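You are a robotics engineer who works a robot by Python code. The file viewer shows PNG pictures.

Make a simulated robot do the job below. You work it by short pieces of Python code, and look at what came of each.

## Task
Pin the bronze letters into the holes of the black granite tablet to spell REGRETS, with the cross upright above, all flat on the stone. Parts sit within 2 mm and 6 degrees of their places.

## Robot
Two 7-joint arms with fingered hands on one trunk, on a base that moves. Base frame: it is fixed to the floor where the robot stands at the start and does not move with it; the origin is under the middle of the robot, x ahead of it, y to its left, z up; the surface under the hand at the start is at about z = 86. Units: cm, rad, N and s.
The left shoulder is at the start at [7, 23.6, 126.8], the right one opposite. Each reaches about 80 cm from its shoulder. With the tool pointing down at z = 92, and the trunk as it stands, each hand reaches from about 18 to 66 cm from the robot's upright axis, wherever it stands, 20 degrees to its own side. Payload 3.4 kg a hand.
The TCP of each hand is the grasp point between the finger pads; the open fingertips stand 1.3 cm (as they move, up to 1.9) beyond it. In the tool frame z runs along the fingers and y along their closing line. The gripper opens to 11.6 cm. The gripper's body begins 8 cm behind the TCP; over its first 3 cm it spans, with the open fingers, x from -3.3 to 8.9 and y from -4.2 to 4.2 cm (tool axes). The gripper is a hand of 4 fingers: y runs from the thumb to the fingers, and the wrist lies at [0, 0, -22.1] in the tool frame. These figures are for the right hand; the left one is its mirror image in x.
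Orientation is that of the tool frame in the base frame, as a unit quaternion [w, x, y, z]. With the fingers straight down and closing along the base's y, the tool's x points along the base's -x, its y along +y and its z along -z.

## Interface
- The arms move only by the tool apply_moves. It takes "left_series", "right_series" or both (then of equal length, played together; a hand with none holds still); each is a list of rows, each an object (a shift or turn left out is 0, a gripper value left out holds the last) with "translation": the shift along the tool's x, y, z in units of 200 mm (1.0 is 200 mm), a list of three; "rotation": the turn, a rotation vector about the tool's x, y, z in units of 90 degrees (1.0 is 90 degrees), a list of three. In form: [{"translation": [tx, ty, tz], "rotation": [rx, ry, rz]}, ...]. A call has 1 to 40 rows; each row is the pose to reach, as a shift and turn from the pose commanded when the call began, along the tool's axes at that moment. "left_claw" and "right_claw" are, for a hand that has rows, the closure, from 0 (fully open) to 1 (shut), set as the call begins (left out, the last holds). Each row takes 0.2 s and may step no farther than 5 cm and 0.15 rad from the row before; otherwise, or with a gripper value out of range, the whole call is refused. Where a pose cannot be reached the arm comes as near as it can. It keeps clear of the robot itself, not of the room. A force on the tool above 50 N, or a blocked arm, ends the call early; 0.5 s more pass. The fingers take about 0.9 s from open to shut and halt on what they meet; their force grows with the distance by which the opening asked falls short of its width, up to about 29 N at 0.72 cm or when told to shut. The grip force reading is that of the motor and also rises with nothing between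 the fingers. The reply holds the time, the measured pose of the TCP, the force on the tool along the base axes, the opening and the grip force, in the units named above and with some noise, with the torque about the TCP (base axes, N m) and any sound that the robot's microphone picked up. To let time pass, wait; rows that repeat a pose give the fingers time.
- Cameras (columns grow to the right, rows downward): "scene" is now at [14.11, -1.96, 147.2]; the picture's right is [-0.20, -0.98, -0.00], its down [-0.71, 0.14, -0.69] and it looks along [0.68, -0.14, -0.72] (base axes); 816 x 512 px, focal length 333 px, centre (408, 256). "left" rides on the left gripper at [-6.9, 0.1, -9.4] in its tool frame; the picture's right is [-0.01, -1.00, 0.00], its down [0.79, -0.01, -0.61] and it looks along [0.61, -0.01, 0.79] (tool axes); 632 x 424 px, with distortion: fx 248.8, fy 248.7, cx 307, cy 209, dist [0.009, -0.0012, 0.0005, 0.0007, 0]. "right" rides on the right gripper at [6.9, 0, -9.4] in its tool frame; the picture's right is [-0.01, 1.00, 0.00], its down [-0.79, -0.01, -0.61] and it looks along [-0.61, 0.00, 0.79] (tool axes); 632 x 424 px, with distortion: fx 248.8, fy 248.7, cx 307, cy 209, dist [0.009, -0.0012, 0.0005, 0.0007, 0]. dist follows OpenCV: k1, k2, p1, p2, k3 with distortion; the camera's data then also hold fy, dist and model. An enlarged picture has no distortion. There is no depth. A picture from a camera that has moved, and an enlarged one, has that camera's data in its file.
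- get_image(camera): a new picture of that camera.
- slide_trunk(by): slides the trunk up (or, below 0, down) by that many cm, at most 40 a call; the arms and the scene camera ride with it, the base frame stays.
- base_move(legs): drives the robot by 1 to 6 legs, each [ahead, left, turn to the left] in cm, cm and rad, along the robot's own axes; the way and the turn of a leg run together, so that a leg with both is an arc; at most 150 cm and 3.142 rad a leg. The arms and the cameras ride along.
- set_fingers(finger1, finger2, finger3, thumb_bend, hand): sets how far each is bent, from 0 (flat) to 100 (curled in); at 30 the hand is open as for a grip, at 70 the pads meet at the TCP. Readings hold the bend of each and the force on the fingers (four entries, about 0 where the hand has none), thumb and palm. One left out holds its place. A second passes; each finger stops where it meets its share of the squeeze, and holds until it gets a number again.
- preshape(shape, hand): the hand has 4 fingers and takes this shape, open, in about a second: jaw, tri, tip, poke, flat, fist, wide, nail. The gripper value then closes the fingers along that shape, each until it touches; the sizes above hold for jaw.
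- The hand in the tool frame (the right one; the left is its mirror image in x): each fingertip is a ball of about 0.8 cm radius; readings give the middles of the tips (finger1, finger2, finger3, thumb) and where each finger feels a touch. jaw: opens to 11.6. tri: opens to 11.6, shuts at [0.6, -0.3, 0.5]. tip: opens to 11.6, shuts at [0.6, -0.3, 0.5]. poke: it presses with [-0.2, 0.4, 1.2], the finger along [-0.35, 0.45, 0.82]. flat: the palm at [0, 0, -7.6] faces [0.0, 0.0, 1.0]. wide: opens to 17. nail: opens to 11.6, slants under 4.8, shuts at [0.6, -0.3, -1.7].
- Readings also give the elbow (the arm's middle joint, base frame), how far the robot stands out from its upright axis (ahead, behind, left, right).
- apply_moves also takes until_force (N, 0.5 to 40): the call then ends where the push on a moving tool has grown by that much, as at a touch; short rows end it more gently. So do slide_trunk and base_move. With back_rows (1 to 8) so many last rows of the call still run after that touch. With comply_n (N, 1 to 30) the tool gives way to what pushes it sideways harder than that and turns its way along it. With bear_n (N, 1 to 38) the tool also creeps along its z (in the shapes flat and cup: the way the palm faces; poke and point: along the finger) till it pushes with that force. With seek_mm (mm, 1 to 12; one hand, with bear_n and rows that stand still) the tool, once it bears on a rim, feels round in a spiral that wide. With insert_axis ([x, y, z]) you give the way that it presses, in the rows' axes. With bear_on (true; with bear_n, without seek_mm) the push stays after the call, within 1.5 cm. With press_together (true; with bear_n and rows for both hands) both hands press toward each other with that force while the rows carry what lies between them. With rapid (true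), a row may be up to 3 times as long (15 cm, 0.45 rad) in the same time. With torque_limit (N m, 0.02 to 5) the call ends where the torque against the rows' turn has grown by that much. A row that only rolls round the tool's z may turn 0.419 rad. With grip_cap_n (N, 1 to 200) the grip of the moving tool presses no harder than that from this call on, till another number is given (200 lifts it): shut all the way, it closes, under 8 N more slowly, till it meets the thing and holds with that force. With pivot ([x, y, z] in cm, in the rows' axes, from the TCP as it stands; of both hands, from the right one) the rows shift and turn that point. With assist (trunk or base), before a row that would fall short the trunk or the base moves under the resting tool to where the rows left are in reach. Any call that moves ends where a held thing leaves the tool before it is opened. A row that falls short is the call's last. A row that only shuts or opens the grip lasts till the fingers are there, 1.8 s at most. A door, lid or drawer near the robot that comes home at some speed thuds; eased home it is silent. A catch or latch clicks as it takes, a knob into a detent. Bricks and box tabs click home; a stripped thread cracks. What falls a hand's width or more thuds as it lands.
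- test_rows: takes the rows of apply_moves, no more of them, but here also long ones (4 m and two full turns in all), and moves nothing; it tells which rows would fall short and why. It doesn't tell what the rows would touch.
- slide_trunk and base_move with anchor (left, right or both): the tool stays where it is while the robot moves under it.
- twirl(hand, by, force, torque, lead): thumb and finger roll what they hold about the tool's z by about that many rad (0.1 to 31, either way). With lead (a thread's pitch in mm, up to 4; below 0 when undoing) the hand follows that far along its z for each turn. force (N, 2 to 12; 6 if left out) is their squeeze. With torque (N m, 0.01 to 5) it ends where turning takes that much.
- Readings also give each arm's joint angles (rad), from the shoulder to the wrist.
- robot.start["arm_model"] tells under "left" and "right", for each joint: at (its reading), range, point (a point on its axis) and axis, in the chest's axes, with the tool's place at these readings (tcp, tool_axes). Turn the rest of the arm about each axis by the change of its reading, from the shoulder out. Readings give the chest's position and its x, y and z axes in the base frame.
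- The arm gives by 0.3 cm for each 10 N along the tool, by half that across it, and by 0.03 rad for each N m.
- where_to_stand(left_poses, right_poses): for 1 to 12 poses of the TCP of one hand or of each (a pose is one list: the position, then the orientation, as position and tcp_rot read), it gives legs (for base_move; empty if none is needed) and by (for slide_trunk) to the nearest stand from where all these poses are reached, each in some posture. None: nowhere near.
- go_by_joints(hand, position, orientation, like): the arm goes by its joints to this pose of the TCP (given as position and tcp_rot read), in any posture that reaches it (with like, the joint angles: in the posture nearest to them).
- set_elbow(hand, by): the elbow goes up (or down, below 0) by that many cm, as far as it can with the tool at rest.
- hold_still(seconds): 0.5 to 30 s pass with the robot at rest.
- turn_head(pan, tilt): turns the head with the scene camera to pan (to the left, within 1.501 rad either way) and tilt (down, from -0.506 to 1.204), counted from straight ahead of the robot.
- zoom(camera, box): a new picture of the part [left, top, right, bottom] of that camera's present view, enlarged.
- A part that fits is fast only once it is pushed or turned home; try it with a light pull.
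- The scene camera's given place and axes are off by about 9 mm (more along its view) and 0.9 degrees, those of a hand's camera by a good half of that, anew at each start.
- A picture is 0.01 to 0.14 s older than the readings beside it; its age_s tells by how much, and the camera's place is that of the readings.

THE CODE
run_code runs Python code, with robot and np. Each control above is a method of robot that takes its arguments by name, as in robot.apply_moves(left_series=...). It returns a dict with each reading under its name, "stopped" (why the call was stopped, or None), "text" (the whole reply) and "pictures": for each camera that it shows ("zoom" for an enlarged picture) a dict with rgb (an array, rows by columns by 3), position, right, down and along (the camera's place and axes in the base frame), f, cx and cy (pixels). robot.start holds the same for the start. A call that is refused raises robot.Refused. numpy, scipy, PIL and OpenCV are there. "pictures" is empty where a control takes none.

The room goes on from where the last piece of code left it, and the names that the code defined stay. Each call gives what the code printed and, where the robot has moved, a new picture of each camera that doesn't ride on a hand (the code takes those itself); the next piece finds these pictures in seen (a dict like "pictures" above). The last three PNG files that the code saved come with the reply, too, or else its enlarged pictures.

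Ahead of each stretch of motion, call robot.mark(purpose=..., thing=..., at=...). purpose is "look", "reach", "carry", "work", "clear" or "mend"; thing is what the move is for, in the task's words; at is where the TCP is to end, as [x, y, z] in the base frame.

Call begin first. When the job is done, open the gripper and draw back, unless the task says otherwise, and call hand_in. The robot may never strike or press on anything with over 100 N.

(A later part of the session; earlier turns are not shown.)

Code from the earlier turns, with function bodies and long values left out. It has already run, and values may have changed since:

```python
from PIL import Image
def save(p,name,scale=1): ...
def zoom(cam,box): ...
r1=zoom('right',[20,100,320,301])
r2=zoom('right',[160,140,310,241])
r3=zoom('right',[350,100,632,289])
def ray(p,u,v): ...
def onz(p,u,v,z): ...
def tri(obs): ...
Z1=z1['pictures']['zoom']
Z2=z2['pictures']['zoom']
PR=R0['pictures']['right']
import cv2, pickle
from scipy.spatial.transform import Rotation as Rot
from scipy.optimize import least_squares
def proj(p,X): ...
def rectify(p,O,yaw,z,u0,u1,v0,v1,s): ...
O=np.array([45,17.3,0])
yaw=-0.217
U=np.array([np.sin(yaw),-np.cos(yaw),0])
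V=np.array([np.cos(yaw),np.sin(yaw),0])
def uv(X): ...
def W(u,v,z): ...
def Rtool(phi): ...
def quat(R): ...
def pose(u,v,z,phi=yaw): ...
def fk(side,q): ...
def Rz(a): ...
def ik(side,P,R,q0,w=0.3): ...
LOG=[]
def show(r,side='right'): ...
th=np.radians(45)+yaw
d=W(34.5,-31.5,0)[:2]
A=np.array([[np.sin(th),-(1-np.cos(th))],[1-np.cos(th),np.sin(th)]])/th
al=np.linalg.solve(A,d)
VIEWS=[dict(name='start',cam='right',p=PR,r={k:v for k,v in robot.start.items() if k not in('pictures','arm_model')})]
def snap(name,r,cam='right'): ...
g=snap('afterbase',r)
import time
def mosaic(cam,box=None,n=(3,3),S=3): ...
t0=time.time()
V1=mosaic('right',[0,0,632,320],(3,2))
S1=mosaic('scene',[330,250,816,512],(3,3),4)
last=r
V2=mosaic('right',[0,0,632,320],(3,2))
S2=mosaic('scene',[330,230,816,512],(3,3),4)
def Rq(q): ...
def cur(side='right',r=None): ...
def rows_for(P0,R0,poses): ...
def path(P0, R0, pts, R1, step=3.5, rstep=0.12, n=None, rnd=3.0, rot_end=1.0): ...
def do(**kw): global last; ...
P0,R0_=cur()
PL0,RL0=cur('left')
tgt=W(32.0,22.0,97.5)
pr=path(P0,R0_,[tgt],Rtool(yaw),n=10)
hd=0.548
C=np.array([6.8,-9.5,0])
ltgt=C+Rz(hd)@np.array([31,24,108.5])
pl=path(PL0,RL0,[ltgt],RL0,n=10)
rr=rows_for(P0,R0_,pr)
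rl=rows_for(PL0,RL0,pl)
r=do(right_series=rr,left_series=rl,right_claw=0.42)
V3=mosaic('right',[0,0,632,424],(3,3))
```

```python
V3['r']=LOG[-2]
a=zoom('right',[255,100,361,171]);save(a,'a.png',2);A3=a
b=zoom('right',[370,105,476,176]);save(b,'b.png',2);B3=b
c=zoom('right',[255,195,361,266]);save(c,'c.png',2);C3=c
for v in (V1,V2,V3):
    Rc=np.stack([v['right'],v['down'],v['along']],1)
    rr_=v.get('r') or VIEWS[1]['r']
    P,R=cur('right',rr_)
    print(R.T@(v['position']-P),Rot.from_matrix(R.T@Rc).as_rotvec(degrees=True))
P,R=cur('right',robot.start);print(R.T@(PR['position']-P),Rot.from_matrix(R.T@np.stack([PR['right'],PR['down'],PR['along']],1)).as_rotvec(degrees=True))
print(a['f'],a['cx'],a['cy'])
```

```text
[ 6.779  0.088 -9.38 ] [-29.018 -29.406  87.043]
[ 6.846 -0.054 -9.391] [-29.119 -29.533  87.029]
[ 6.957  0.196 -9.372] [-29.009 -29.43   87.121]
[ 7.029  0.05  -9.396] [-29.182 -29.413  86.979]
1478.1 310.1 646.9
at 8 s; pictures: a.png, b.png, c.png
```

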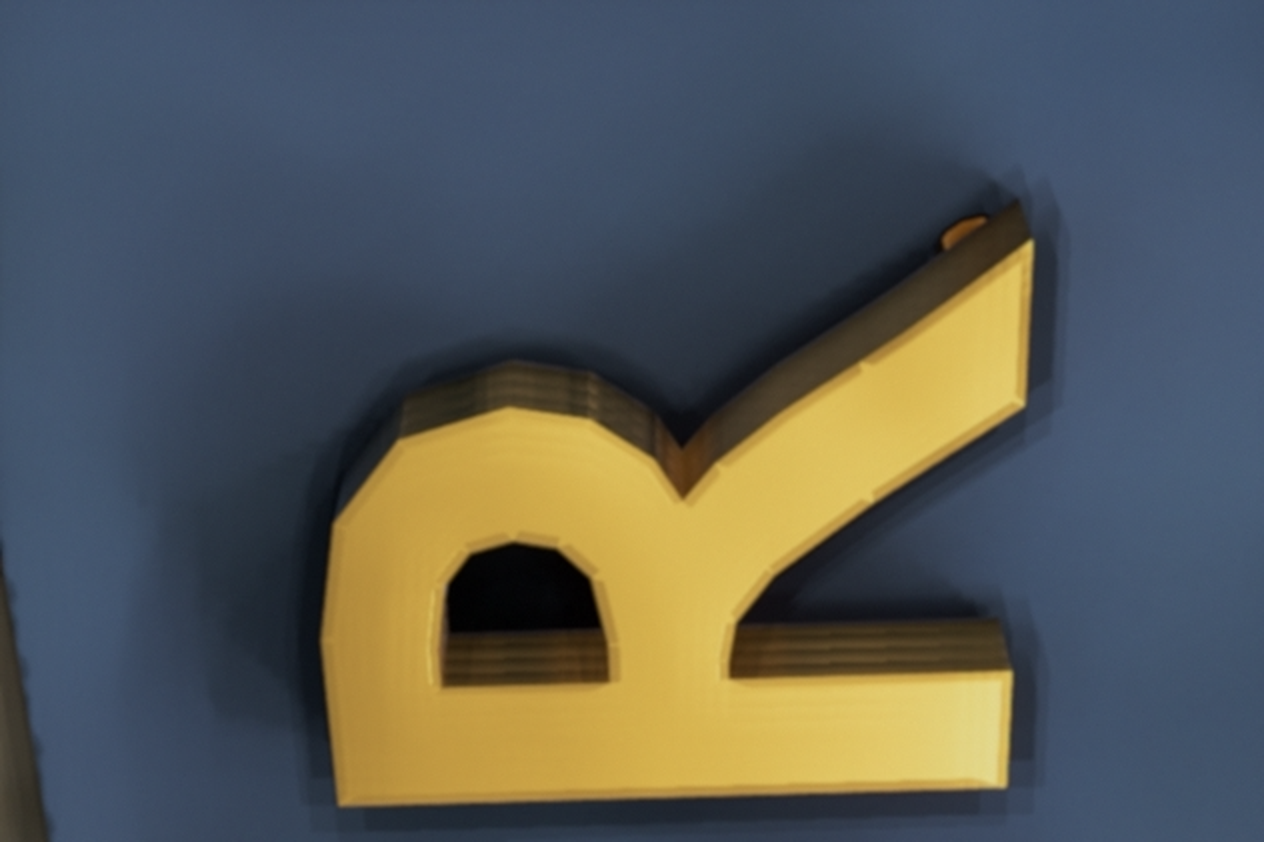

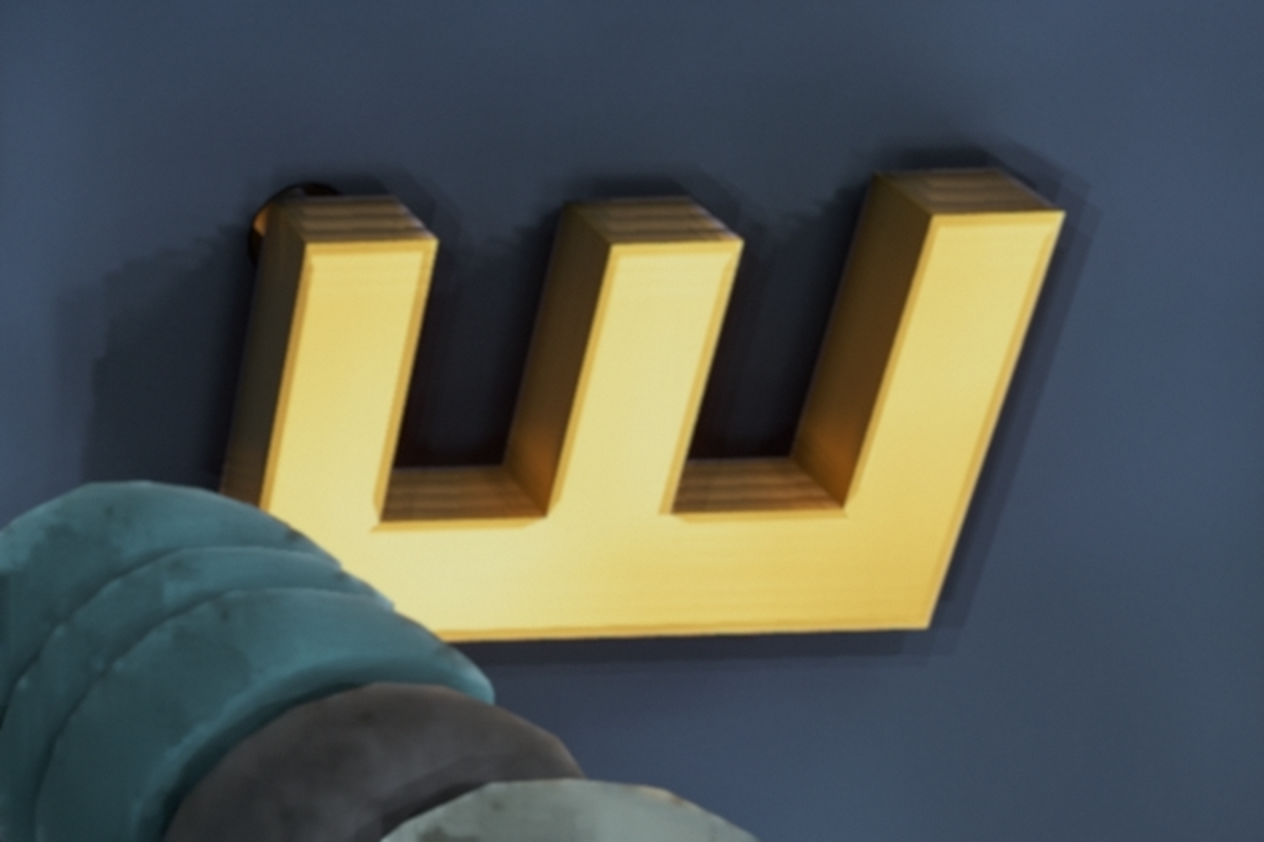

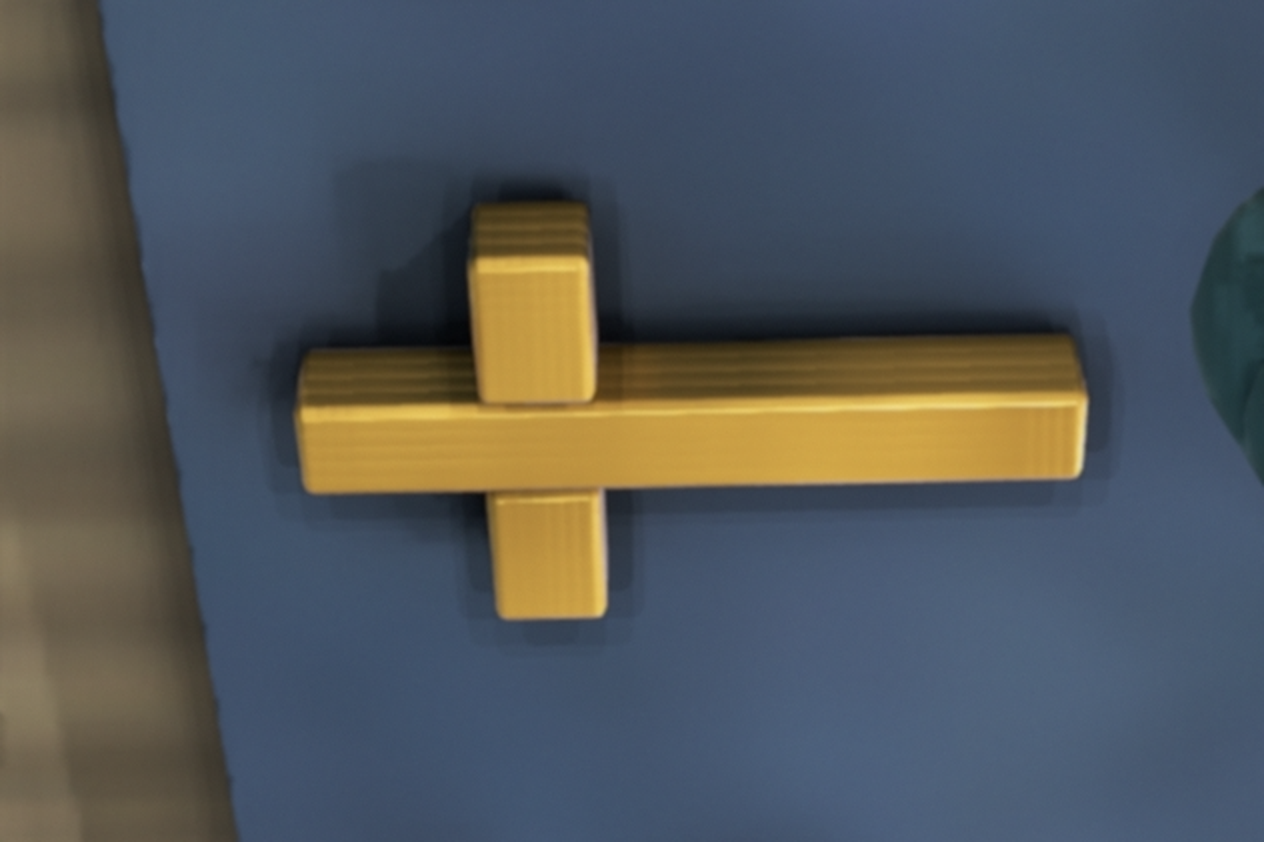

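```python
from scipy.ndimage import map_coordinates, gaussian_filter, gaussian_filter1d
def Rc_(p):
    M=np.stack([p['right'],p['down'],p['along']],1);u,_,vt=np.linalg.svd(M);return u@vt
def corr(p,d,e=None):
    R=Rc_(p);t=np.array(p['position'])+R@d[:3];R=R@Rot.from_rotvec(d[3:]).as_matrix()
    if e is not None: t=t+e[:3];R=Rot.from_rotvec(e[3:]).as_matrix()@R
    q=dict(p);q['position']=t;q['right'],q['down'],q['along']=R.T;return q
def shape_from(p,pts,sc,z):
    X=np.array([uv(onz(p,a/sc,b/sc,z))[:2] for a,b in pts]);c=(X.max(0)+X.min(0))/2
    return X-c,c
zt=88.2
SH={};INST={}
SH['R'],c=shape_from(A3,[(340,806),(321,641),(335,522),(398,438),(510,406),(590,418),(655,458),(684,497),(716,463),(790,407),(861,364),(1033,239),(1024,406),(874,502),(775,578),(738,624),(730,678),(1012,670),(1007,788)],2,zt);INST['R1']=['R',c[0],c[1],0.]
SH['E'],c=shape_from(B3,[(243,645),(304,242),(438,238),(384,521),(547,515),(610,243),(743,239),(674,514),(845,510),(931,213),(1065,210),(930,629)],2,zt);INST['E1']=['E',c[0],c[1],0.]
SH['X'],c=shape_from(C3,[(296,406),(479,404),(470,258),(591,256),(596,402),(1088,394),(1082,478),(603,489),(607,618),(498,620),(487,490),(304,494)],2,zt);INST['X']=['X',c[0],c[1],0.]
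print(INST);print(SH)
ims=[]
for v in (r3,V1,V2,V3):
    ims.append(rectify(v,(45,17.3),yaw,zt,-2,40,-2,28,20))
Image.fromarray(np.vstack([np.hstack(ims[:2]),np.hstack(ims[2:])])).save('a.png')
```

```text
{'R1': ['R', np.float64(31.28820087491895), np.float64(21.601324226880447), 0.0], 'E1': ['E', np.float64(31.503590556830243), np.float64(12.973917102304462), 0.0], 'X': ['X', np.float64(22.059881678020943), np.float64(21.404495775764776), 0.0]}
{'R': array([[-1.939,  2.305],
       [-0.698,  2.35 ],
       [ 0.142,  2.198],
       [ 0.706,  1.753],
       [ 0.911,  1.023],
       [ 0.827,  0.512],
       [ 0.558,  0.095],
       [ 0.293, -0.094],
       [ 0.521, -0.301],
       [ 0.888, -0.771],
       [ 1.164, -1.215],
       [ 1.939, -2.248],
       [ 0.882, -2.27 ],
       [ 0.248, -1.336],
       [-0.273, -0.701],
       [-0.599, -0.459],
       [-0.991, -0.411],
       [-0.949, -2.322],
       [-1.838, -2.35 ]]), 'E': array([[-1.457,  2.25 ],
       [ 1.299,  2.395],
       [ 1.316,  1.562],
       [-0.565,  1.486],
       [-0.531,  0.415],
       [ 1.276,  0.478],
       [ 1.293, -0.347],
       [-0.531, -0.425],
       [-0.513, -1.549],
       [ 1.445, -1.468],
       [ 1.457, -2.295],
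       [-1.377, -2.395]]), 'X': array([[ 0.483,  3.33 ],
       [ 0.494,  1.792],
       [ 2.07 ,  1.804],
       [ 2.083,  0.827],
       [ 0.509,  0.81 ],
       [ 0.569, -3.307],
       [-0.391, -3.338],
       [-0.49 ,  0.764],
       [-2.064,  0.749],
       [-2.083,  1.722],
       [-0.495,  1.761],
       [-0.531,  3.338]])}
at 8 s; pictures: a.png
```

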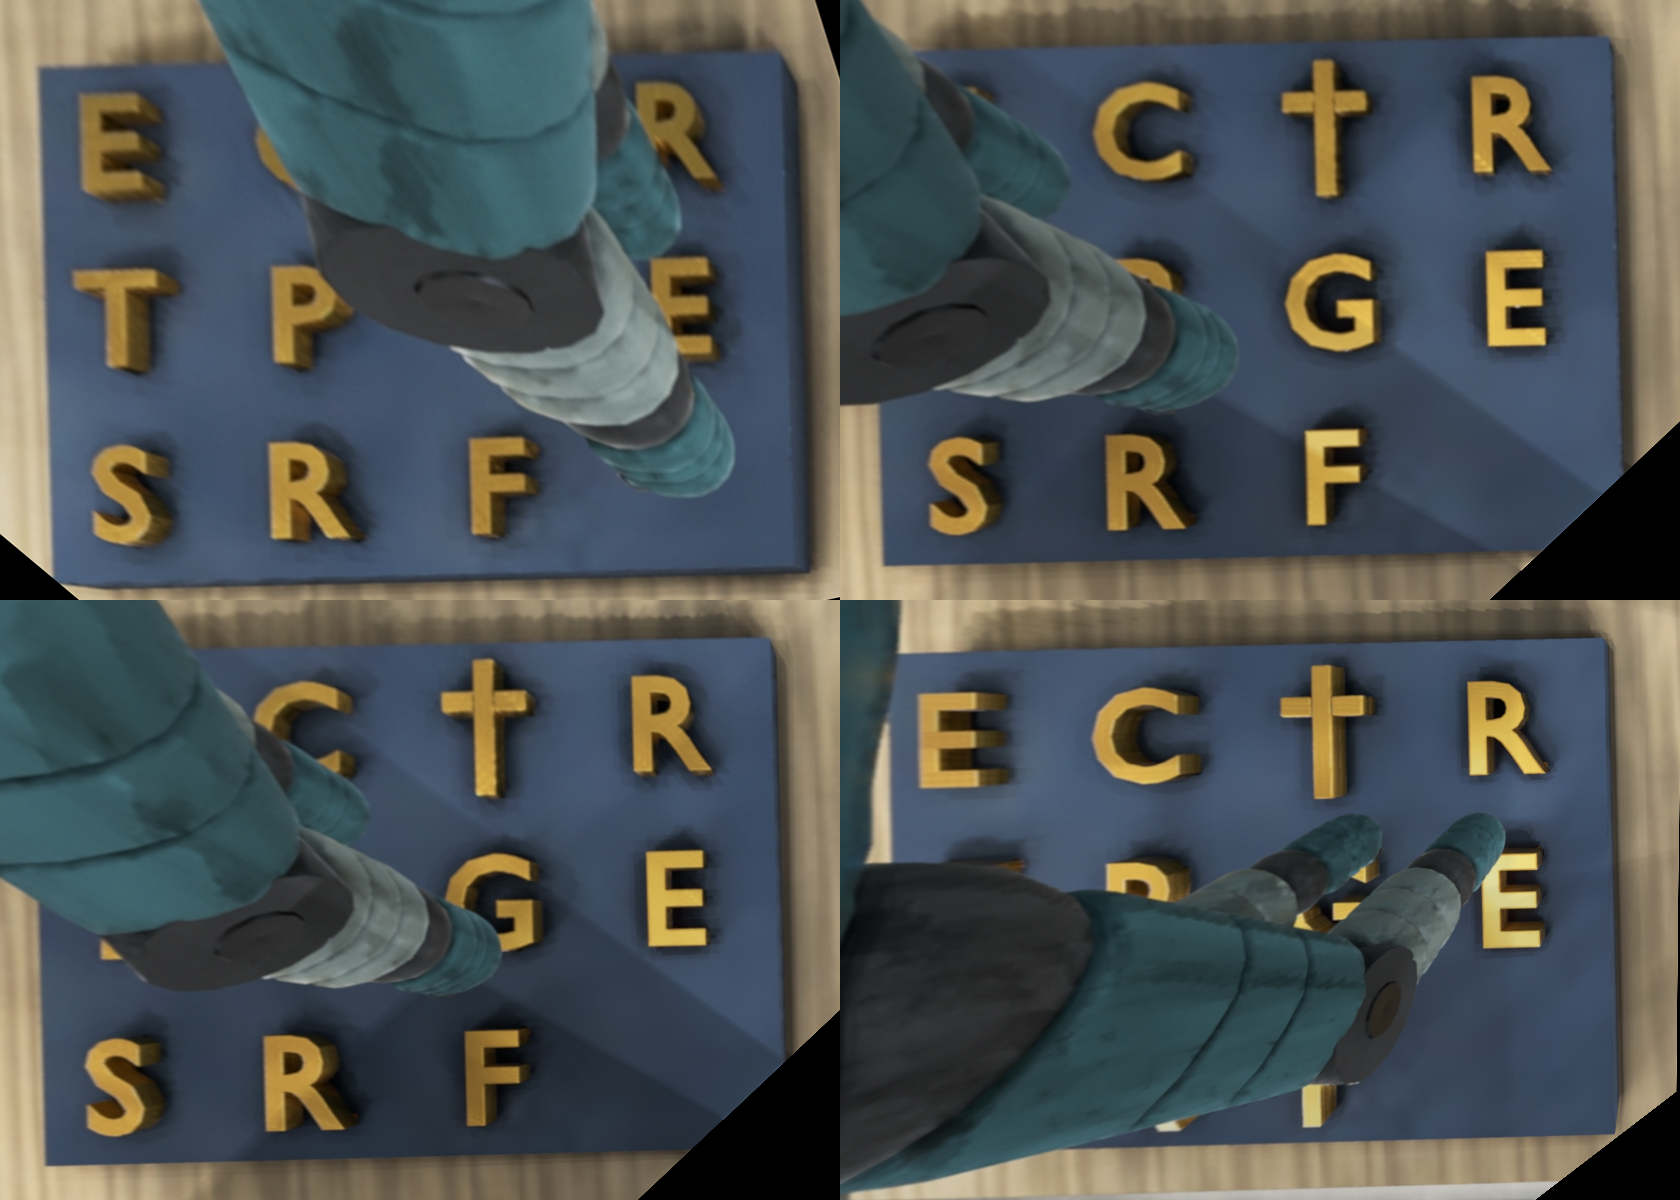

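```python
def R2(a): return np.array([[np.cos(a),-np.sin(a)],[np.sin(a),np.cos(a)]])
def area(P): return 0.5*np.sum(P[:,0]*np.roll(P[:,1],-1)-np.roll(P[:,0],-1)*P[:,1])
for k in SH:
    SH[k]=SH[k]@R2(-0.023).T
    if area(SH[k])<0: SH[k]=SH[k][::-1].copy()
SH['E']=np.array([(-1.41,2.33),(-1.41,-2.33),(1.41,-2.33),(1.41,-1.51),(-0.53,-1.51),(-0.53,-0.39),(1.29,-0.39),(1.29,0.44),(-0.53,0.44),(-0.53,1.51),(1.34,1.51),(1.34,2.33)])
SH['F']=np.array([(-1.33,2.33),(-1.33,-2.33),(-0.45,-2.33),(-0.45,-0.35),(1.3,-0.35),(1.3,0.48),(-0.45,0.48),(-0.45,1.51),(1.33,1.51),(1.33,2.33)])
SH['T']=np.array([(-2.0,2.33),(-2.0,1.51),(-0.45,1.51),(-0.45,-2.33),(0.45,-2.33),(0.45,1.51),(2.0,1.51),(2.0,2.33)])
def WW(Q,z): Q=np.atleast_2d(Q);return O+Q[:,:1]*U+Q[:,1:2]*V+np.array([0,0,1.])*np.reshape(z,(-1,1))
def chan(p):
    if '_g' not in p:
        im=p['rgb'].astype(np.float32);p['_g']=gaussian_filter(im[...,0]+0.5*im[...,1]-0.6*im[...,2],0.8)
    return p['_g']
def samp(img,q): return map_coordinates(img,[q[...,1]-.5,q[...,0]-.5],order=1,mode='constant',cval=np.nan)
def esamples(P,ds=0.15,mg=0.12):
    out=[]
    for i in range(len(P)):
        a,b=P[i],P[(i+1)%len(P)];L=np.linalg.norm(b-a)
        if L<2*mg+0.02: continue
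        for t in np.linspace(mg/L,1-mg/L,max(1,int((L-2*mg)/ds)+1)): out.append((i,t))
    I=np.array([o[0] for o in out]);T=np.array([o[1] for o in out]);return I,T
def epts(P,I,T):
    a=P[I];b=P[(I+1)%len(P)];d=b-a;n=np.stack([d[:,1],-d[:,0]],1);n/=np.linalg.norm(n,axis=1)[:,None]
    return a+d*T[:,None],n
def coarse(p,shape,c,z,th=0.023,rng=0.9):
    P=SH[shape]@R2(th).T;I,T=esamples(P);X,N=epts(P,I,T);g=chan(p)
    away=np.einsum('ij,ij->i',N,uv(p['position'])[:2]-c)<0;w=np.where(away,1,.4)
    best=(-1,None)
    for st,rg in((0.08,rng),(0.02,0.1)):
        c0=c if best[1] is None else best[1]
        for du in np.arange(-rg,rg+1e-6,st):
            for dv in np.arange(-rg,rg+1e-6,st):
                Q=X+c0+[du,dv]
                s=np.nansum(w*np.clip(samp(g,proj(p,WW(Q-0.09*N,z)))-samp(g,proj(p,WW(Q+0.09*N,z))),-60,90))/w.sum()
                if s>best[0]: best=(s,c0+[du,dv])
    return best
def find_edges(p,X3,N3,win=0.14,thr=18):
    s=np.linspace(-win-0.06,win+0.06,41)
    Q=proj(p,(X3[:,None,:]+s[None,:,None]*N3[:,None,:]).reshape(-1,3)).reshape(len(X3),len(s),2)
    G=samp(chan(p),Q);ok=~np.isnan(G).any(1);G=np.nan_to_num(G)
    D=-gaussian_filter1d(G,1.5,axis=1,order=1,mode='nearest');m=np.abs(s)<=win
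    D2=np.where(m[None],D,-1e9);k=D2.argmax(1);ar=np.arange(len(k))
    a,b,c=D[ar,k-1],D[ar,k],D[ar,k+1];ok&=(b>=a)&(b>=c)
    kk=k+np.clip(0.5*(a-c)/(a-2*b+c-1e-9),-.5,.5);ss=np.interp(kk,np.arange(len(s)),s)
    con=G[ar,np.clip(k-6,0,40)]-G[ar,np.clip(k+6,0,40)]
    pin=proj(p,X3+(ss-0.1)[:,None]*N3)
    Rr=samp(p['rgb'][...,0].astype(np.float32),pin);Bb=samp(p['rgb'][...,2].astype(np.float32),pin)
    pout=proj(p,X3+(ss+0.1)[:,None]*N3)
    Ro=samp(p['rgb'][...,0].astype(np.float32),pout);Go=samp(p['rgb'][...,1].astype(np.float32),pout);Bo=samp(p['rgb'][...,2].astype(np.float32),pout)
    finger=(Go>Ro+12)&(Go>Bo-10)
    ok&=(con>thr)&(Rr>Bb+30)&(Rr>90)&~finger
    return proj(p,X3+ss[:,None]*N3),ok
cols=[3.5,12.8,22.1,31.4]
INST=dict(R1=['R',31.3,21.6],E1=['E',31.5,13.0],X=['X',22.06,21.4],R2=['R',13.1,4.0],F=['F',22.5,4.1],T=['T',3.7,12.7],E2=['E',3.4,21.1])
for k in INST: INST[k].append(0.023)
BV=[('r3',r3,'h0',['R2','F','T','E2']),('V1',V1,'h1',['R1','E1','X','R2','F']),('V2',V2,'h2',['R1','E1','X','R2','F']),('V3',V3,'h3',['E2']),('A3',A3,'h3',['R1']),('B3',B3,'h3',['E1']),('C3',C3,'h3',['X'])]
LOC={}
for nm,p,h,ls in BV:
    for l in ls:
        s_,c=coarse(p,INST[l][0],np.array(INST[l][1:3]),zt,rng=0.6);LOC[nm,l]=c;print(nm,l,round(s_,1),c)
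for nm,p in (('Z1',Z1),('S1',S1),('S2',S2)):
    BV.append((nm,p,'s'+nm,list(INST)))
    for l in INST:
        s_,c=coarse(p,INST[l][0],np.array(INST[l][1:3])+([1.0,1.0] if nm=='Z1' else [0.3,1.3]),zt,rng=1.4);LOC[nm,l]=c;print(nm,l,round(s_,1),c)
```

```text
Traceback (most recent call last):
  File "code13", line 61, in <module>
    s_,c=coarse(p,INST[l][0],np.array(INST[l][1:3]),zt,rng=0.6);LOC[nm,l]=c;print(nm,l,round(s_,1),c)
         ~~~~~~^^^^^^^^^^^^^^^^^^^^^^^^^^^^^^^^^^^^^^^^^^^^^^^^
  File "code13", line 28, in coarse
    away=np.einsum('ij,ij->i',N,uv(p['position'])[:2]-c)<0;w=np.where(away,1,.4)
         ~~~~~~~~~^^^^^^^^^^^^^^^^^^^^^^^^^^^^^^^^^^^^^^
ValueError: einstein sum subscripts string contains too many subscripts for operand 1
at 8 s; pictures: none, as the robot has not moved
```

```python
def coarse(p,shape,c,z,th=0.023,rng=0.9):
    P=SH[shape]@R2(th).T;I,T=esamples(P);X,N=epts(P,I,T);g=chan(p)
    away=N@(uv(p['position'])[:2]-c)<0;w=np.where(away,1,.4)
    best=(-1e9,None)
    for st,rg in((0.08,rng),(0.02,0.1)):
        c0=c if best[1] is None else best[1]
        for du in np.arange(-rg,rg+1e-6,st):
            for dv in np.arange(-rg,rg+1e-6,st):
                Q=X+c0+[du,dv]
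                s=np.nansum(w*np.clip(samp(g,proj(p,WW(Q-0.09*N,z)))-samp(g,proj(p,WW(Q+0.09*N,z))),-60,90))/w.sum()
                if s>best[0]: best=(s,c0+[du,dv])
    return best
LOC={}
for nm,p,h,ls in BV:
    for l in ls:
        s_,c=coarse(p,INST[l][0],np.array(INST[l][1:3]),zt,rng=0.6);LOC[nm,l]=c;print(nm,l,round(s_,1),c)
for nm,p in (('Z1',Z1),('S1',S1),('S2',S2)):
    BV.append((nm,p,'s'+nm,list(INST)))
    for l in INST:
        s_,c=coarse(p,INST[l][0],np.array(INST[l][1:3])+([1.0,1.0] if nm=='Z1' else [0.3,1.3]),zt,rng=1.4,th=0.005);LOC[nm,l]=c;print(nm,l,round(s_,1),c)
ims=[rectify(v,(45,17.3),yaw,87.8,46,96,8,38,16) for v in (r1,V1,V2,Z2,S1,S2)]
Image.fromarray(np.vstack([np.hstack(ims[:2]),np.hstack(ims[2:4]),np.hstack(ims[4:])])).save('a.png')
```

```text
r3 R2 79.9 [13.34  3.54]
r3 F 78.8 [22.8  3.8]
r3 T 55.2 [ 3.68 12.2 ]
r3 E2 39.7 [ 3.4 21. ]
V1 R1 89.4 [31.5  21.82]
V1 E1 90.0 [31.7  13.12]
V1 X 87.4 [22.14 21.64]
V1 R2 86.5 [13.2  3.9]
V1 F 90.0 [22.62  4.22]
V2 R1 89.3 [31.5  21.82]
V2 E1 90.0 [31.78 13.12]
V2 X 88.8 [22.12 21.66]
V2 R2 89.0 [13.12  3.86]
V2 F 88.9 [22.6   4.14]
V3 E2 79.8 [ 3.34 20.96]
A3 R1 90.0 [31.26 21.56]
B3 E1 82.0 [31.58 12.9 ]
C3 X 90.0 [22.1  21.36]
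Z1 R1 86.9 [32.6 22.8]
Z1 E1 89.8 [32.68 13.98]
Z1 X 88.9 [23.24 22.78]
Z1 R2 90.0 [13.84  5.1 ]
Z1 F 89.9 [23.3   5.18]
Z1 T 90.0 [ 4.46 13.94]
Z1 E2 85.5 [ 4.48 22.74]
S1 R1 89.3 [31.48 22.76]
S1 E1 90.0 [31.52 13.96]
S1 X 89.0 [22.14 22.76]
S1 R2 90.0 [12.8  5.1]
S1 F 90.0 [22.16  5.16]
S1 T 90.0 [ 3.34 14.  ]
S1 E2 89.9 [ 3.38 22.78]
S2 R1 89.4 [31.54 22.72]
S2 E1 90.0 [31.52 13.92]
S2 X 88.8 [22.14 22.7 ]
S2 R2 90.0 [12.76  5.08]
S2 F 90.0 [22.2   5.12]
S2 T 90.0 [ 3.4  13.96]
S2 E2 89.4 [ 3.38 22.74]
at 8 s; pictures: a.png
```

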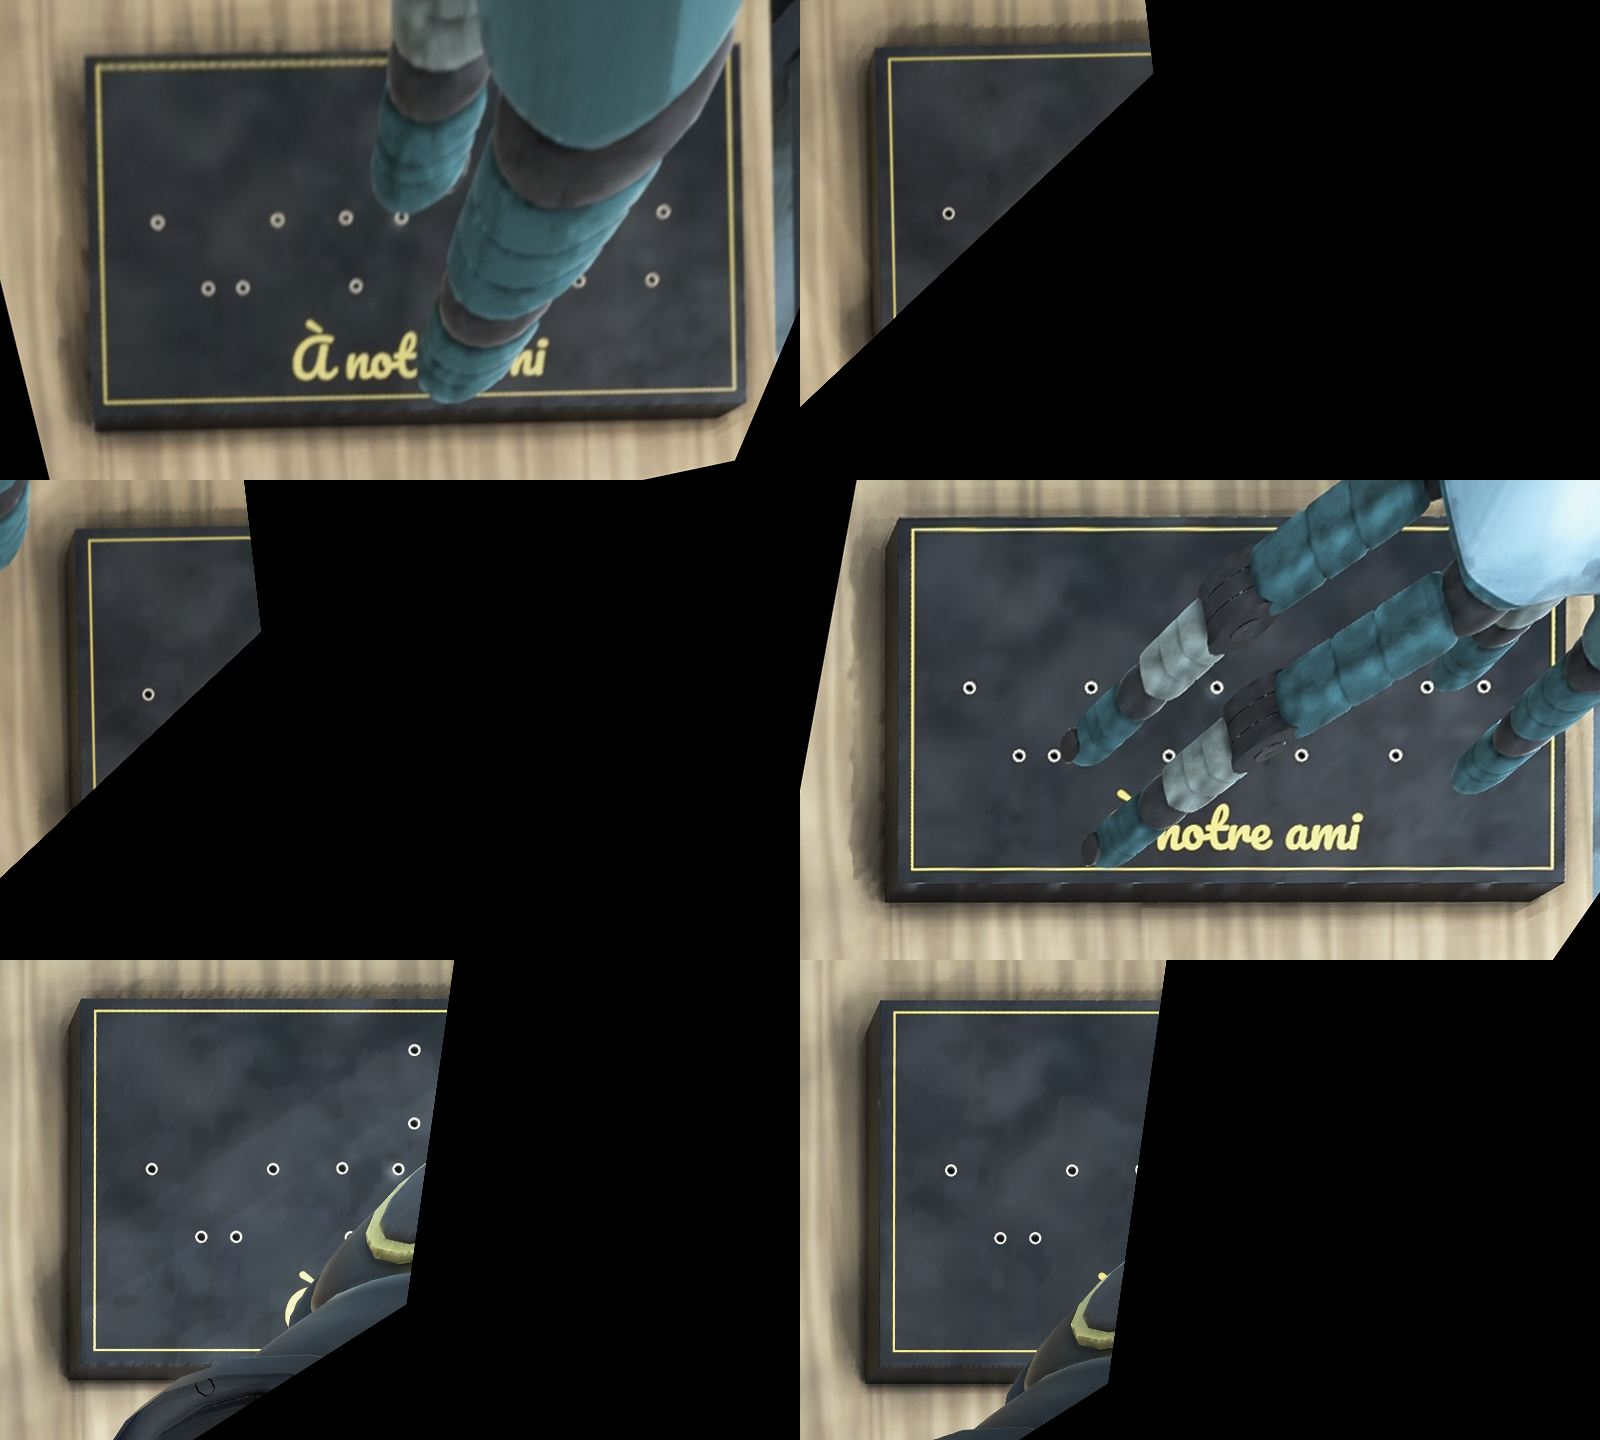

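```python
def ring(p,c,z,rng=0.35,r0=0.25,r1=0.40,s=60):
    h=rng+0.65
    im=rectify2(p,c,z,h,s).astype(np.float32).mean(2)
    n=int(0.6*s);yy,xx=np.mgrid[-n:n+1,-n:n+1]/s;rr=np.hypot(xx,yy)
    T=gaussian_filter(((rr>r0)&(rr<r1)).astype(np.float32),1.5)
    M=cv2.matchTemplate(im,T,cv2.TM_CCOEFF_NORMED,mask=(rr<0.55).astype(np.float32));M=np.nan_to_num(M,nan=-1,posinf=-1,neginf=-1)
    j,i=np.unravel_index(M[1:-1,1:-1].argmax(),(M.shape[0]-2,M.shape[1]-2));j+=1;i+=1
    dx=0.5*(M[j,i-1]-M[j,i+1])/(M[j,i-1]-2*M[j,i]+M[j,i+1]);dy=0.5*(M[j-1,i]-M[j+1,i])/(M[j-1,i]-2*M[j,i]+M[j+1,i])
    N=int(h*s)
    return np.array([c[0]+(i+dx+n-N)/s,c[1]-(j+dy+n-N)/s]),float(M[j,i])
def rectify2(p,c,z,h,s):
    N=int(h*s);a=np.arange(-N,N+1)/s;uu,vv=np.meshgrid(c[0]+a,c[1]-a)
    q=proj(p,WW(np.stack([uu.ravel(),vv.ravel()],1),z)).reshape(uu.shape+(2,)).astype(np.float32)-.5
    return cv2.remap(np.ascontiguousarray(p['rgb']),q[...,0],q[...,1],cv2.INTER_CUBIC)
HP={'r1':(r1,'h0',0,0,dict(t1=(157,222),t2=(278,220),t3=(346,217),t7=(663,211),b1=(208,288),b2=(243,287),b3=(356,286),b7=(652,280))),
'r2':(r2,'h0',0,0,dict(t1=(157,222),t2=(278,220),t3=(346,217),b1=(208,288),b2=(243,287),b3=(356,286))),
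'V1':(V1,'h1',800,0,dict(t1=(949,213))),'V2':(V2,'h2',0,480,dict(t1=(148,694))),
'Z2':(Z2,'sZ1',800,480,dict(t1=(969,687),t2=(1091,687),t4=(1217,687),t6=(1427,687),t7=(1484,687),b1=(1019,755),b2=(1054,755),b3=(1169,755),b5=(1301,755),b6=(1396,755))),
'S1':(S1,'sS1',0,960,dict(t1=(152,1169),t2=(273,1169),t3=(342,1169),t4=(398,1169),b1=(201,1237),b2=(236,1237),c1=(414,1050),c2=(414,1123))),
'S2':(S2,'sS2',800,960,dict(t1=(951,1170),t2=(1072,1170),b1=(1000,1238),b2=(1035,1238)))}
HOBS=[];HOLE={}
for nm,(p,h,ox,oy,d) in HP.items():
    for k,(a,b) in d.items():
        c,sc=ring(p,np.array([46+(a-ox)/16,38-(b-oy)/16]),87.8);HOBS.append((p,h,k,proj(p,WW(c,87.8))[0]));HOLE.setdefault(k,c)
        if sc<0.7: print('low',nm,k,sc)
EOBS=[]
def add_edges(p,h,l,c,th,z,pp=None,win=0.12):
    pp=pp or p
    P=SH[INST[l][0]];I,T=esamples(P);X,N=epts(P@R2(th).T,I,T)
    X3=WW(X+c,z);N3=N[:,:1]*U+N[:,1:]*V
    chan(p);pp['_g']=p['_g']
    q,ok=find_edges(pp,X3,N3,win)
    fc=np.einsum('ij,ij->i',N3,pp['position']-X3)/np.linalg.norm(pp['position']-X3,axis=1)
    w=np.where(fc<0,1,.35)
    EOBS.append((p,h,l,I[ok],T[ok],q[ok],w[ok]))
for nm,p,h,ls in BV:
    for l in ls: add_edges(p,h,l,LOC[nm,l],0.005 if h[0]=='s' else 0.023,zt)
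def backp(p,q,z):
    q=np.atleast_2d(q);d=p['along']+np.outer((q[:,0]-p['cx'])/p['f'],p['right'])+np.outer((q[:,1]-p['cy'])/p['f'],p['down'])
    X=p['position']+d*((z-p['position'][2])/d[:,2])[:,None]-O
    return np.stack([X@U,X@V],1)
PAR=dict(dh=np.zeros(6),ds=np.zeros(6),zl=np.array([zt]),zh=np.array([87.8]))
def ba(sig_t=0.04,sig_r=0.0007,extra=None):
    for o in EOBS+HOBS: PAR.setdefault('e'+o[1],np.zeros(6))
    for l in INST: PAR.setdefault('I'+l,np.array(INST[l][1:],float))
    for k in SH: PAR.setdefault('S'+k,np.zeros(SH[k].size))
    for k in HOLE: PAR.setdefault('H'+k,np.array(HOLE[k]))
    keys=list(PAR);sz=np.cumsum([0]+[len(PAR[k]) for k in keys])
    def un(x): return {k:x[sz[i]:sz[i+1]] for i,k in enumerate(keys)}
    def f(x,rep=False):
        d=un(x);res=[];cache={}
        def cam(p,h):
            if id(p) not in cache: cache[id(p)]=corr(p,d['dh'] if h[0]=='h' else d['ds'],d['e'+h])
            return cache[id(p)]
        for p,h,l,I,T,q,w in EOBS:
            if len(I)==0: continue
            s_=INST[l][0];P=(SH[s_]+d['S'+s_].reshape(-1,2))@R2(d['I'+l][2]).T+d['I'+l][:2]
            X,N=epts(P,I,T);e=np.einsum('ij,ij->i',backp(cam(p,h),q,d['zl'][0])-X,N);res.append(e*w/0.04)
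            if rep: print(h,l,len(e),'rms %.3f'%np.sqrt(np.average(e**2,weights=w*w)),end=' | ')
        for p,h,k,q in HOBS:
            e=(backp(cam(p,h),q,d['zh'][0])[0]-d['H'+k]);res.append(e/0.015)
            if rep: print(h,k,e.round(3),end=' | ')
        for k in keys:
            if k[0]=='e': res.append(d[k]/np.r_[[sig_t]*3,[sig_r]*3])
            if k[0]=='S': res.append(d[k]/0.08)
        res.append(d['dh']/np.r_[[0.4]*3,[0.008]*3]);res.append(d['ds']/np.r_[[0.7]*3,[0.012]*3])
        if extra: res.append(extra(d))
        return np.concatenate(res)
    s=least_squares(f,np.concatenate([PAR[k] for k in keys]),loss='soft_l1',f_scale=2,x_scale='jac',max_nfev=25)
    PAR.update({k:v.copy() for k,v in un(s.x).items()});f(s.x,True)
    sd=un(np.sqrt(np.diag(np.linalg.pinv(s.jac.T@s.jac))))
    print()
    for k in keys:
        if k[0]!='S': print(k,PAR[k].round(4).tolist(),sd[k].round(4).tolist() if k[0] in 'dz' else '')
t0=time.time();ba();print(time.time()-t0)
```

```text
h0 R2 101 rms 0.018 | h0 F 109 rms 0.019 | h0 T 102 rms 0.035 | h0 E2 97 rms 0.042 | h1 R1 106 rms 0.015 | h1 E1 134 rms 0.011 | h1 X 127 rms 0.016 | h1 R2 106 rms 0.014 | h1 F 111 rms 0.013 | h2 R1 106 rms 0.008 | h2 E1 134 rms 0.011 | h2 X 127 rms 0.013 | h2 R2 106 rms 0.018 | h2 F 111 rms 0.013 | h3 E2 134 rms 0.022 | h3 R1 106 rms 0.012 | h3 E1 119 rms 0.011 | h3 X 127 rms 0.021 | sZ1 R1 106 rms 0.015 | sZ1 E1 134 rms 0.016 | sZ1 X 127 rms 0.019 | sZ1 R2 106 rms 0.013 | sZ1 F 111 rms 0.015 | sZ1 T 107 rms 0.017 | sZ1 E2 134 rms 0.022 | sS1 R1 106 rms 0.008 | sS1 E1 134 rms 0.009 | sS1 X 127 rms 0.016 | sS1 R2 106 rms 0.012 | sS1 F 111 rms 0.014 | sS1 T 107 rms 0.012 | sS1 E2 134 rms 0.014 | sS2 R1 106 rms 0.012 | sS2 E1 134 rms 0.008 | sS2 X 127 rms 0.014 | sS2 R2 106 rms 0.011 | sS2 F 111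 rms 0.014 | sS2 T 107 rms 0.010 | sS2 E2 134 rms 0.013 | h0 t1 [ 0.041 -0.014] | h0 t2 [-0.003 -0.005] | h0 t3 [-0.008 -0.002] | h0 t7 [-0.056  0.005] | h0 b1 [0.015 0.005] | h0 b2 [0.012 0.012] | h0 b3 [0.003 0.001] | h0 b7 [ 0.001 -0.   ] | h0 t1 [ 0.033 -0.012] | h0 t2 [-0.005 -0.008] | h0 t3 [-0.013 -0.004] | h0 b1 [0.017 0.004] | h0 b2 [0.008 0.003] | h0 b3 [-0.004  0.004] | h1 t1 [-0.076  0.013] | h2 t1 [-0.117  0.006] | sZ1 t1 [-0.009 -0.006] | sZ1 t2 [-0.012 -0.002] | sZ1 t4 [-0.014 -0.003] | sZ1 t6 [ 0.191 -0.001] | sZ1 t7 [ 0.067 -0.006] | sZ1 b1 [-0.023 -0.007] | sZ1 b2 [-0.017 -0.011] | sZ1 b3 [-0.003 -0.006] | sZ1 b5 [ 0.487 -0.   ] | sZ1 b6 [-0.003 -0.   ] | sS1 t1 [0.008 0.006] | sS1 t2 [0.005 0.007] | sS1 t3 [0.026 0.006] | sS1 t4 [0.011 0.003] | sS1 b1 [-0.007 -0.001] | sS1 b2 [-0.004 -0.001] | sS1 c1 [-0.001 -0.   ] | sS1 c2 [-0.001 -0.   ] | sS2 t1 [0.009 0.007] | sS2 t2 [0.013 0.007] | sS2 b1 [-0.005 -0.002] | sS2 b2 [-0.002 -0.003] | 
dh [0.1307, 0.0577, -0.188, 0.0033, -0.0039, 0.0036] [0.1991, 0.2515, 0.3047, 0.0011, 0.0038, 0.005]
ds [-0.0839, 0.1604, -0.5344, -0.0024, -0.0023, -0.0049] [0.2582, 0.3245, 0.3509, 0.0015, 0.0046, 0.0049]
zl [88.2188] [0.3874]
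zh [87.5416] [0.3905]
eh0 [0.3149, 0.4301, 0.0964, -0.0029, 0.0029, -0.0057] 
eh1 [-0.0168, 0.0462, 0.0322, -0.0, 0.0011, -0.0059] 
eh2 [-0.0203, 0.1052, -0.0597, -0.0017, 0.001, -0.0054] 
eh3 [0.0818, -0.2735, 0.1737, -0.0025, -0.0005, -0.0047] 
esZ1 [-0.2137, 0.4997, -0.0489, 0.0019, 0.0024, 0.0056] 
esS1 [-0.3703, -0.0458, -0.105, 0.0, 0.0035, 0.0053] 
esS2 [-0.4163, -0.062, -0.0784, -0.0001, 0.0032, 0.0051] 
IR1 [31.5521, 21.7203, 0.0209] 
IE1 [31.6893, 12.9552, 0.0106] 
IX [22.1862, 21.5783, 0.012] 
IR2 [13.0138, 3.9002, 0.0167] 
IF [22.487, 4.0977, 0.0175] 
IT [3.6205, 12.8412, 0.0217] 
IE2 [3.456, 21.3686, 0.0109] 
Ht1 [55.682, 24.4208] 
Ht2 [63.3167, 24.5161] 
Ht3 [67.6526, 24.6286] 
Ht7 [87.8835, 24.8611] 
Hb1 [58.8642, 20.2209] 
Hb2 [61.0589, 20.2497] 
Hb3 [68.2439, 20.3143] 
Hb7 [87.081, 20.5728] 
Ht4 [71.2046, 24.6167] 
Ht6 [84.1969, 24.7781] 
Hb5 [76.0832, 20.4372] 
Hb6 [82.4832, 20.5063] 
Hc1 [72.1304, 32.091] 
Hc2 [72.1772, 27.5013] 
27.8874454498291
at 8 s; pictures: none, as the robot has not moved
```

```python
def gn(f,x,iters=8,c=2.5,nprior=0,verbose=False):
    for it in range(iters):
        r0=f(x);J=np.empty((len(r0),len(x)))
        for i in range(len(x)):
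            xx=x.copy();xx[i]+=1e-5;J[:,i]=(f(xx)-r0)/1e-5
        w=1/np.sqrt(1+(r0/c)**2)
        if nprior: w[-nprior:]=1
        H=(J*w[:,None]).T@J;dx=-np.linalg.solve(H+1e-6*np.eye(len(x)),J.T@(w*r0));x=x+dx
        if verbose: print(it,np.sum(w*r0**2).round(1),np.abs(dx).max().round(4))
        if np.abs(dx).max()<3e-4: break
    return x,np.sqrt(np.diag(np.linalg.inv(H+1e-6*np.eye(len(x)))))
PAR['base']=np.zeros(3)
def ba(sig_t=0.04,sig_r=0.0007,extra=None,sig_b=(0.5,0.5,0.01),rep=True):
    for o in EOBS+HOBS: PAR.setdefault('e'+o[1],np.zeros(6))
    for l in INST: PAR.setdefault('I'+l,np.array(INST[l][1:],float))
    for k in SH: PAR.setdefault('S'+k,np.zeros(SH[k].size))
    for k in HOLE: PAR.setdefault('H'+k,np.array(HOLE[k]))
    keys=list(PAR);sz=np.cumsum([0]+[len(PAR[k]) for k in keys]);npri=[0]
    def un(x): return {k:x[sz[i]:sz[i+1]] for i,k in enumerate(keys)}
    def f(x,rep=False):
        d=un(x);res=[];cache={}
        def cam(p,h):
            if id(p) not in cache:
                e=d['e'+h].copy()
                if h in('h0','sZ1'):
                    e[:2]+=d['base'][:2]+d['base'][2]*np.array([-p['position'][1],p['position'][0]]);e[5]+=d['base'][2]
                cache[id(p)]=corr(p,d['dh'] if h[0]=='h' else d['ds'],e)
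            return cache[id(p)]
        for p,h,l,I,T,q,w in EOBS:
            if len(I)==0: continue
            s_=INST[l][0];P=(SH[s_]+d['S'+s_].reshape(-1,2))@R2(d['I'+l][2]).T+d['I'+l][:2]
            X,N=epts(P,I,T);e=np.einsum('ij,ij->i',backp(cam(p,h),q,d['zl'][0])-X,N);res.append(e*w/0.04)
            if rep: print(h,l,'%.3f'%np.sqrt(np.average(e**2,weights=w*w)),end=' | ')
        for p,h,k,q in HOBS:
            e=(backp(cam(p,h),q,d['zh'][0])[0]-d['H'+k]);res.append(e/0.015)
            if rep and np.abs(e).max()>0.02: print(h,k,e.round(3),end=' | ')
        if extra: res.append(extra(d))
        pr=[]
        for k in keys:
            if k[0]=='e': pr.append(d[k]/np.r_[[sig_t]*3,[sig_r]*3])
            if k[0]=='S': pr.append(d[k]/0.08)
        pr+=[d['dh']/np.r_[[0.4]*3,[0.008]*3],d['ds']/np.r_[[0.7]*3,[0.012]*3],d['base']/np.array(sig_b)]
        pr=np.concatenate(pr);npri[0]=len(pr)
        return np.concatenate(res+[pr])
    x=np.concatenate([PAR[k] for k in keys]);f(x)
    x,sd=gn(f,x,nprior=npri[0],verbose=True);sd=un(sd)
    PAR.update({k:v.copy() for k,v in un(x).items()});f(x,rep)
    print()
    for k in keys:
        if k[0]!='S': print(k,PAR[k].round(4).tolist(),sd[k].round(4).tolist() if k[0] in 'dzb' else '')
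ba()
```

```text
0 1907.4 1.0133
1 414.3 0.0077
2 413.6 0.0003
3 413.6 0.0
h0 R2 0.017 | h0 F 0.018 | h0 T 0.034 | h0 E2 0.040 | h1 R1 0.012 | h1 E1 0.009 | h1 X 0.014 | h1 R2 0.012 | h1 F 0.008 | h2 R1 0.009 | h2 E1 0.008 | h2 X 0.012 | h2 R2 0.012 | h2 F 0.006 | h3 E2 0.020 | h3 R1 0.010 | h3 E1 0.010 | h3 X 0.017 | sZ1 R1 0.015 | sZ1 E1 0.016 | sZ1 X 0.019 | sZ1 R2 0.014 | sZ1 F 0.014 | sZ1 T 0.017 | sZ1 E2 0.022 | sS1 R1 0.009 | sS1 E1 0.008 | sS1 X 0.014 | sS1 R2 0.011 | sS1 F 0.008 | sS1 T 0.011 | sS1 E2 0.011 | sS2 R1 0.010 | sS2 E1 0.008 | sS2 X 0.014 | sS2 R2 0.011 | sS2 F 0.008 | sS2 T 0.010 | sS2 E2 0.011 | 
dh [0.5065, -0.2844, -0.259, 0.0063, -0.0075, 0.0035] [0.0974, 0.222, 0.2817, 0.0006, 0.0036, 0.0048]
ds [-0.0381, 1.1786, -0.9613, -0.0037, -0.012, -0.0101] [0.1941, 0.2629, 0.2816, 0.0007, 0.0042, 0.0044]
zl [88.002] [0.3585]
zh [87.1226] [0.36]
eh0 [-0.0071, -0.0166, -0.0384, -0.0, -0.0011, -0.0001] 
eh1 [0.0087, 0.0079, 0.0029, 0.0003, 0.0007, -0.0001] 
eh2 [-0.0112, 0.0246, -0.0879, -0.0008, 0.0004, -0.0001] 
eh3 [0.0043, -0.0124, 0.1239, 0.0001, -0.0002, 0.0003] 
esZ1 [0.0084, 0.0168, -0.0051, 0.0, 0.0001, 0.0002] 
esS1 [0.0075, -0.0097, -0.0116, -0.0, 0.0, -0.0] 
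esS2 [-0.0106, -0.0105, 0.0163, 0.0, -0.0001, -0.0002] 
IR1 [31.6822, 21.2302, 0.0174] 
IE1 [31.8537, 12.4779, 0.0144] 
IX [22.3291, 21.0927, 0.0223] 
IR2 [13.2543, 3.3636, 0.0135] 
IF [22.6491, 3.5831, 0.022] 
IT [3.7434, 12.0466, 0.0166] 
IE2 [3.6116, 20.8042, 0.015] 
Ht1 [55.7822, 24.1514] 
Ht2 [63.4101, 24.2725] 
Ht3 [67.7573, 24.3979] 
Ht7 [88.0246, 24.6873] 
Hb1 [58.9687, 19.9538] 
Hb2 [61.1657, 19.9888] 
Hb3 [68.367, 20.0714] 
Hb7 [87.2861, 20.3778] 
Ht4 [71.2905, 24.3929] 
Ht6 [84.4681, 24.5927] 
Hb5 [76.6773, 20.2258] 
Hb6 [82.5774, 20.3112] 
Hc1 [72.1665, 31.8689] 
Hc2 [72.2348, 27.2774] 
base [0.1943, 0.0304, -0.0006] [0.1049, 0.1098, 0.0006]
at 8 s; pictures: none, as the robot has not moved
```

```python
# nominal mount from the mean of readings
Ts=[];Rs=[]
for v,rr_ in ((V1,VIEWS[1]['r']),(V2,V2['r']),(V3,V3['r']),(PR,robot.start)):
    P,R=cur('right',rr_);Ts.append(R.T@(v['position']-P));Rs.append(R.T@Rc_(v))
MR=Rot.from_matrix(Rs).mean().as_matrix();MT=np.array([6.9,0.03,-9.39]);print(np.mean(Ts,0),MR)
def toolcam(p,dh=None):
    dh=PAR['dh'] if dh is None else dh
    q=dict(p);q['position']=MT.copy();q['right'],q['down'],q['along']=MR.T
    return corr(q,dh)
def tcp_from(p):
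    R=Rc_(p)@MR.T;return np.array(p['position'])-R@MT,R
def sphere_outline(c,X,r,n=60):
    d=np.array(X)-c['position'];L=np.linalg.norm(d);d/=L
    a=np.cross(d,c['down']);a/=np.linalg.norm(a);b=np.cross(d,a);t=np.linspace(0,2*np.pi,n,endpoint=False)
    rr=r*np.sqrt(1-(r/L)**2)
    return X-d*r*r/L+rr*(np.outer(np.cos(t),a)+np.outer(np.sin(t),b))
def dots(im,q,col=(255,0,0),r=1):
    for a,b in q:
        if np.isfinite(a+b): cv2.circle(im,(int(round((a-.5)*8)),int(round((b-.5)*8))),r*8,col,-1,cv2.LINE_AA,3)
outs=[]
for v,y in ((V2,6.6),(V3,4.2)):
    im=v['rgb'].copy();c=toolcam(v)
    for sx in(1,-1):
        for sy in(1,-1): dots(im,proj(c,sphere_outline(c,np.array([1.9*sx,y*sy,0.5]),0.8)))
    outs.append(im[400:760,350:1420])
im=np.vstack(outs);Image.fromarray(im).resize((im.shape[1]*3//2,im.shape[0]*3//2),Image.LANCZOS).save('a.png')
for k in 'REX': print(k,(SH[k]+PAR['S'+k].reshape(-1,2)).round(2).tolist())
```

```text
[ 6.903  0.07  -9.385] [[-0.01  -0.795 -0.606]
 [ 1.    -0.007 -0.007]
 [ 0.001 -0.606  0.795]]
R [[-1.93, -2.35], [-0.99, -2.35], [-1.01, -0.38], [-0.62, -0.45], [-0.3, -0.7], [0.19, -1.36], [0.83, -2.35], [1.93, -2.34], [1.16, -1.23], [0.89, -0.77], [0.53, -0.3], [0.28, -0.1], [0.57, 0.08], [0.85, 0.48], [0.96, 1.01], [0.77, 1.75], [0.19, 2.25], [-0.66, 2.42], [-1.93, 2.4]]
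E [[-1.45, 2.37], [-1.44, -2.38], [1.42, -2.38], [1.43, -1.53], [-0.52, -1.53], [-0.54, -0.4], [1.3, -0.41], [1.3, 0.44], [-0.53, 0.46], [-0.54, 1.53], [1.36, 1.53], [1.36, 2.38]]
X [[-0.45, 3.38], [-0.47, 1.79], [-2.06, 1.78], [-2.05, 0.79], [-0.47, 0.79], [-0.49, -3.38], [0.51, -3.37], [0.53, 0.78], [2.12, 0.78], [2.12, 1.77], [0.53, 1.79], [0.56, 3.36]]
at 8 s; pictures: a.png
```

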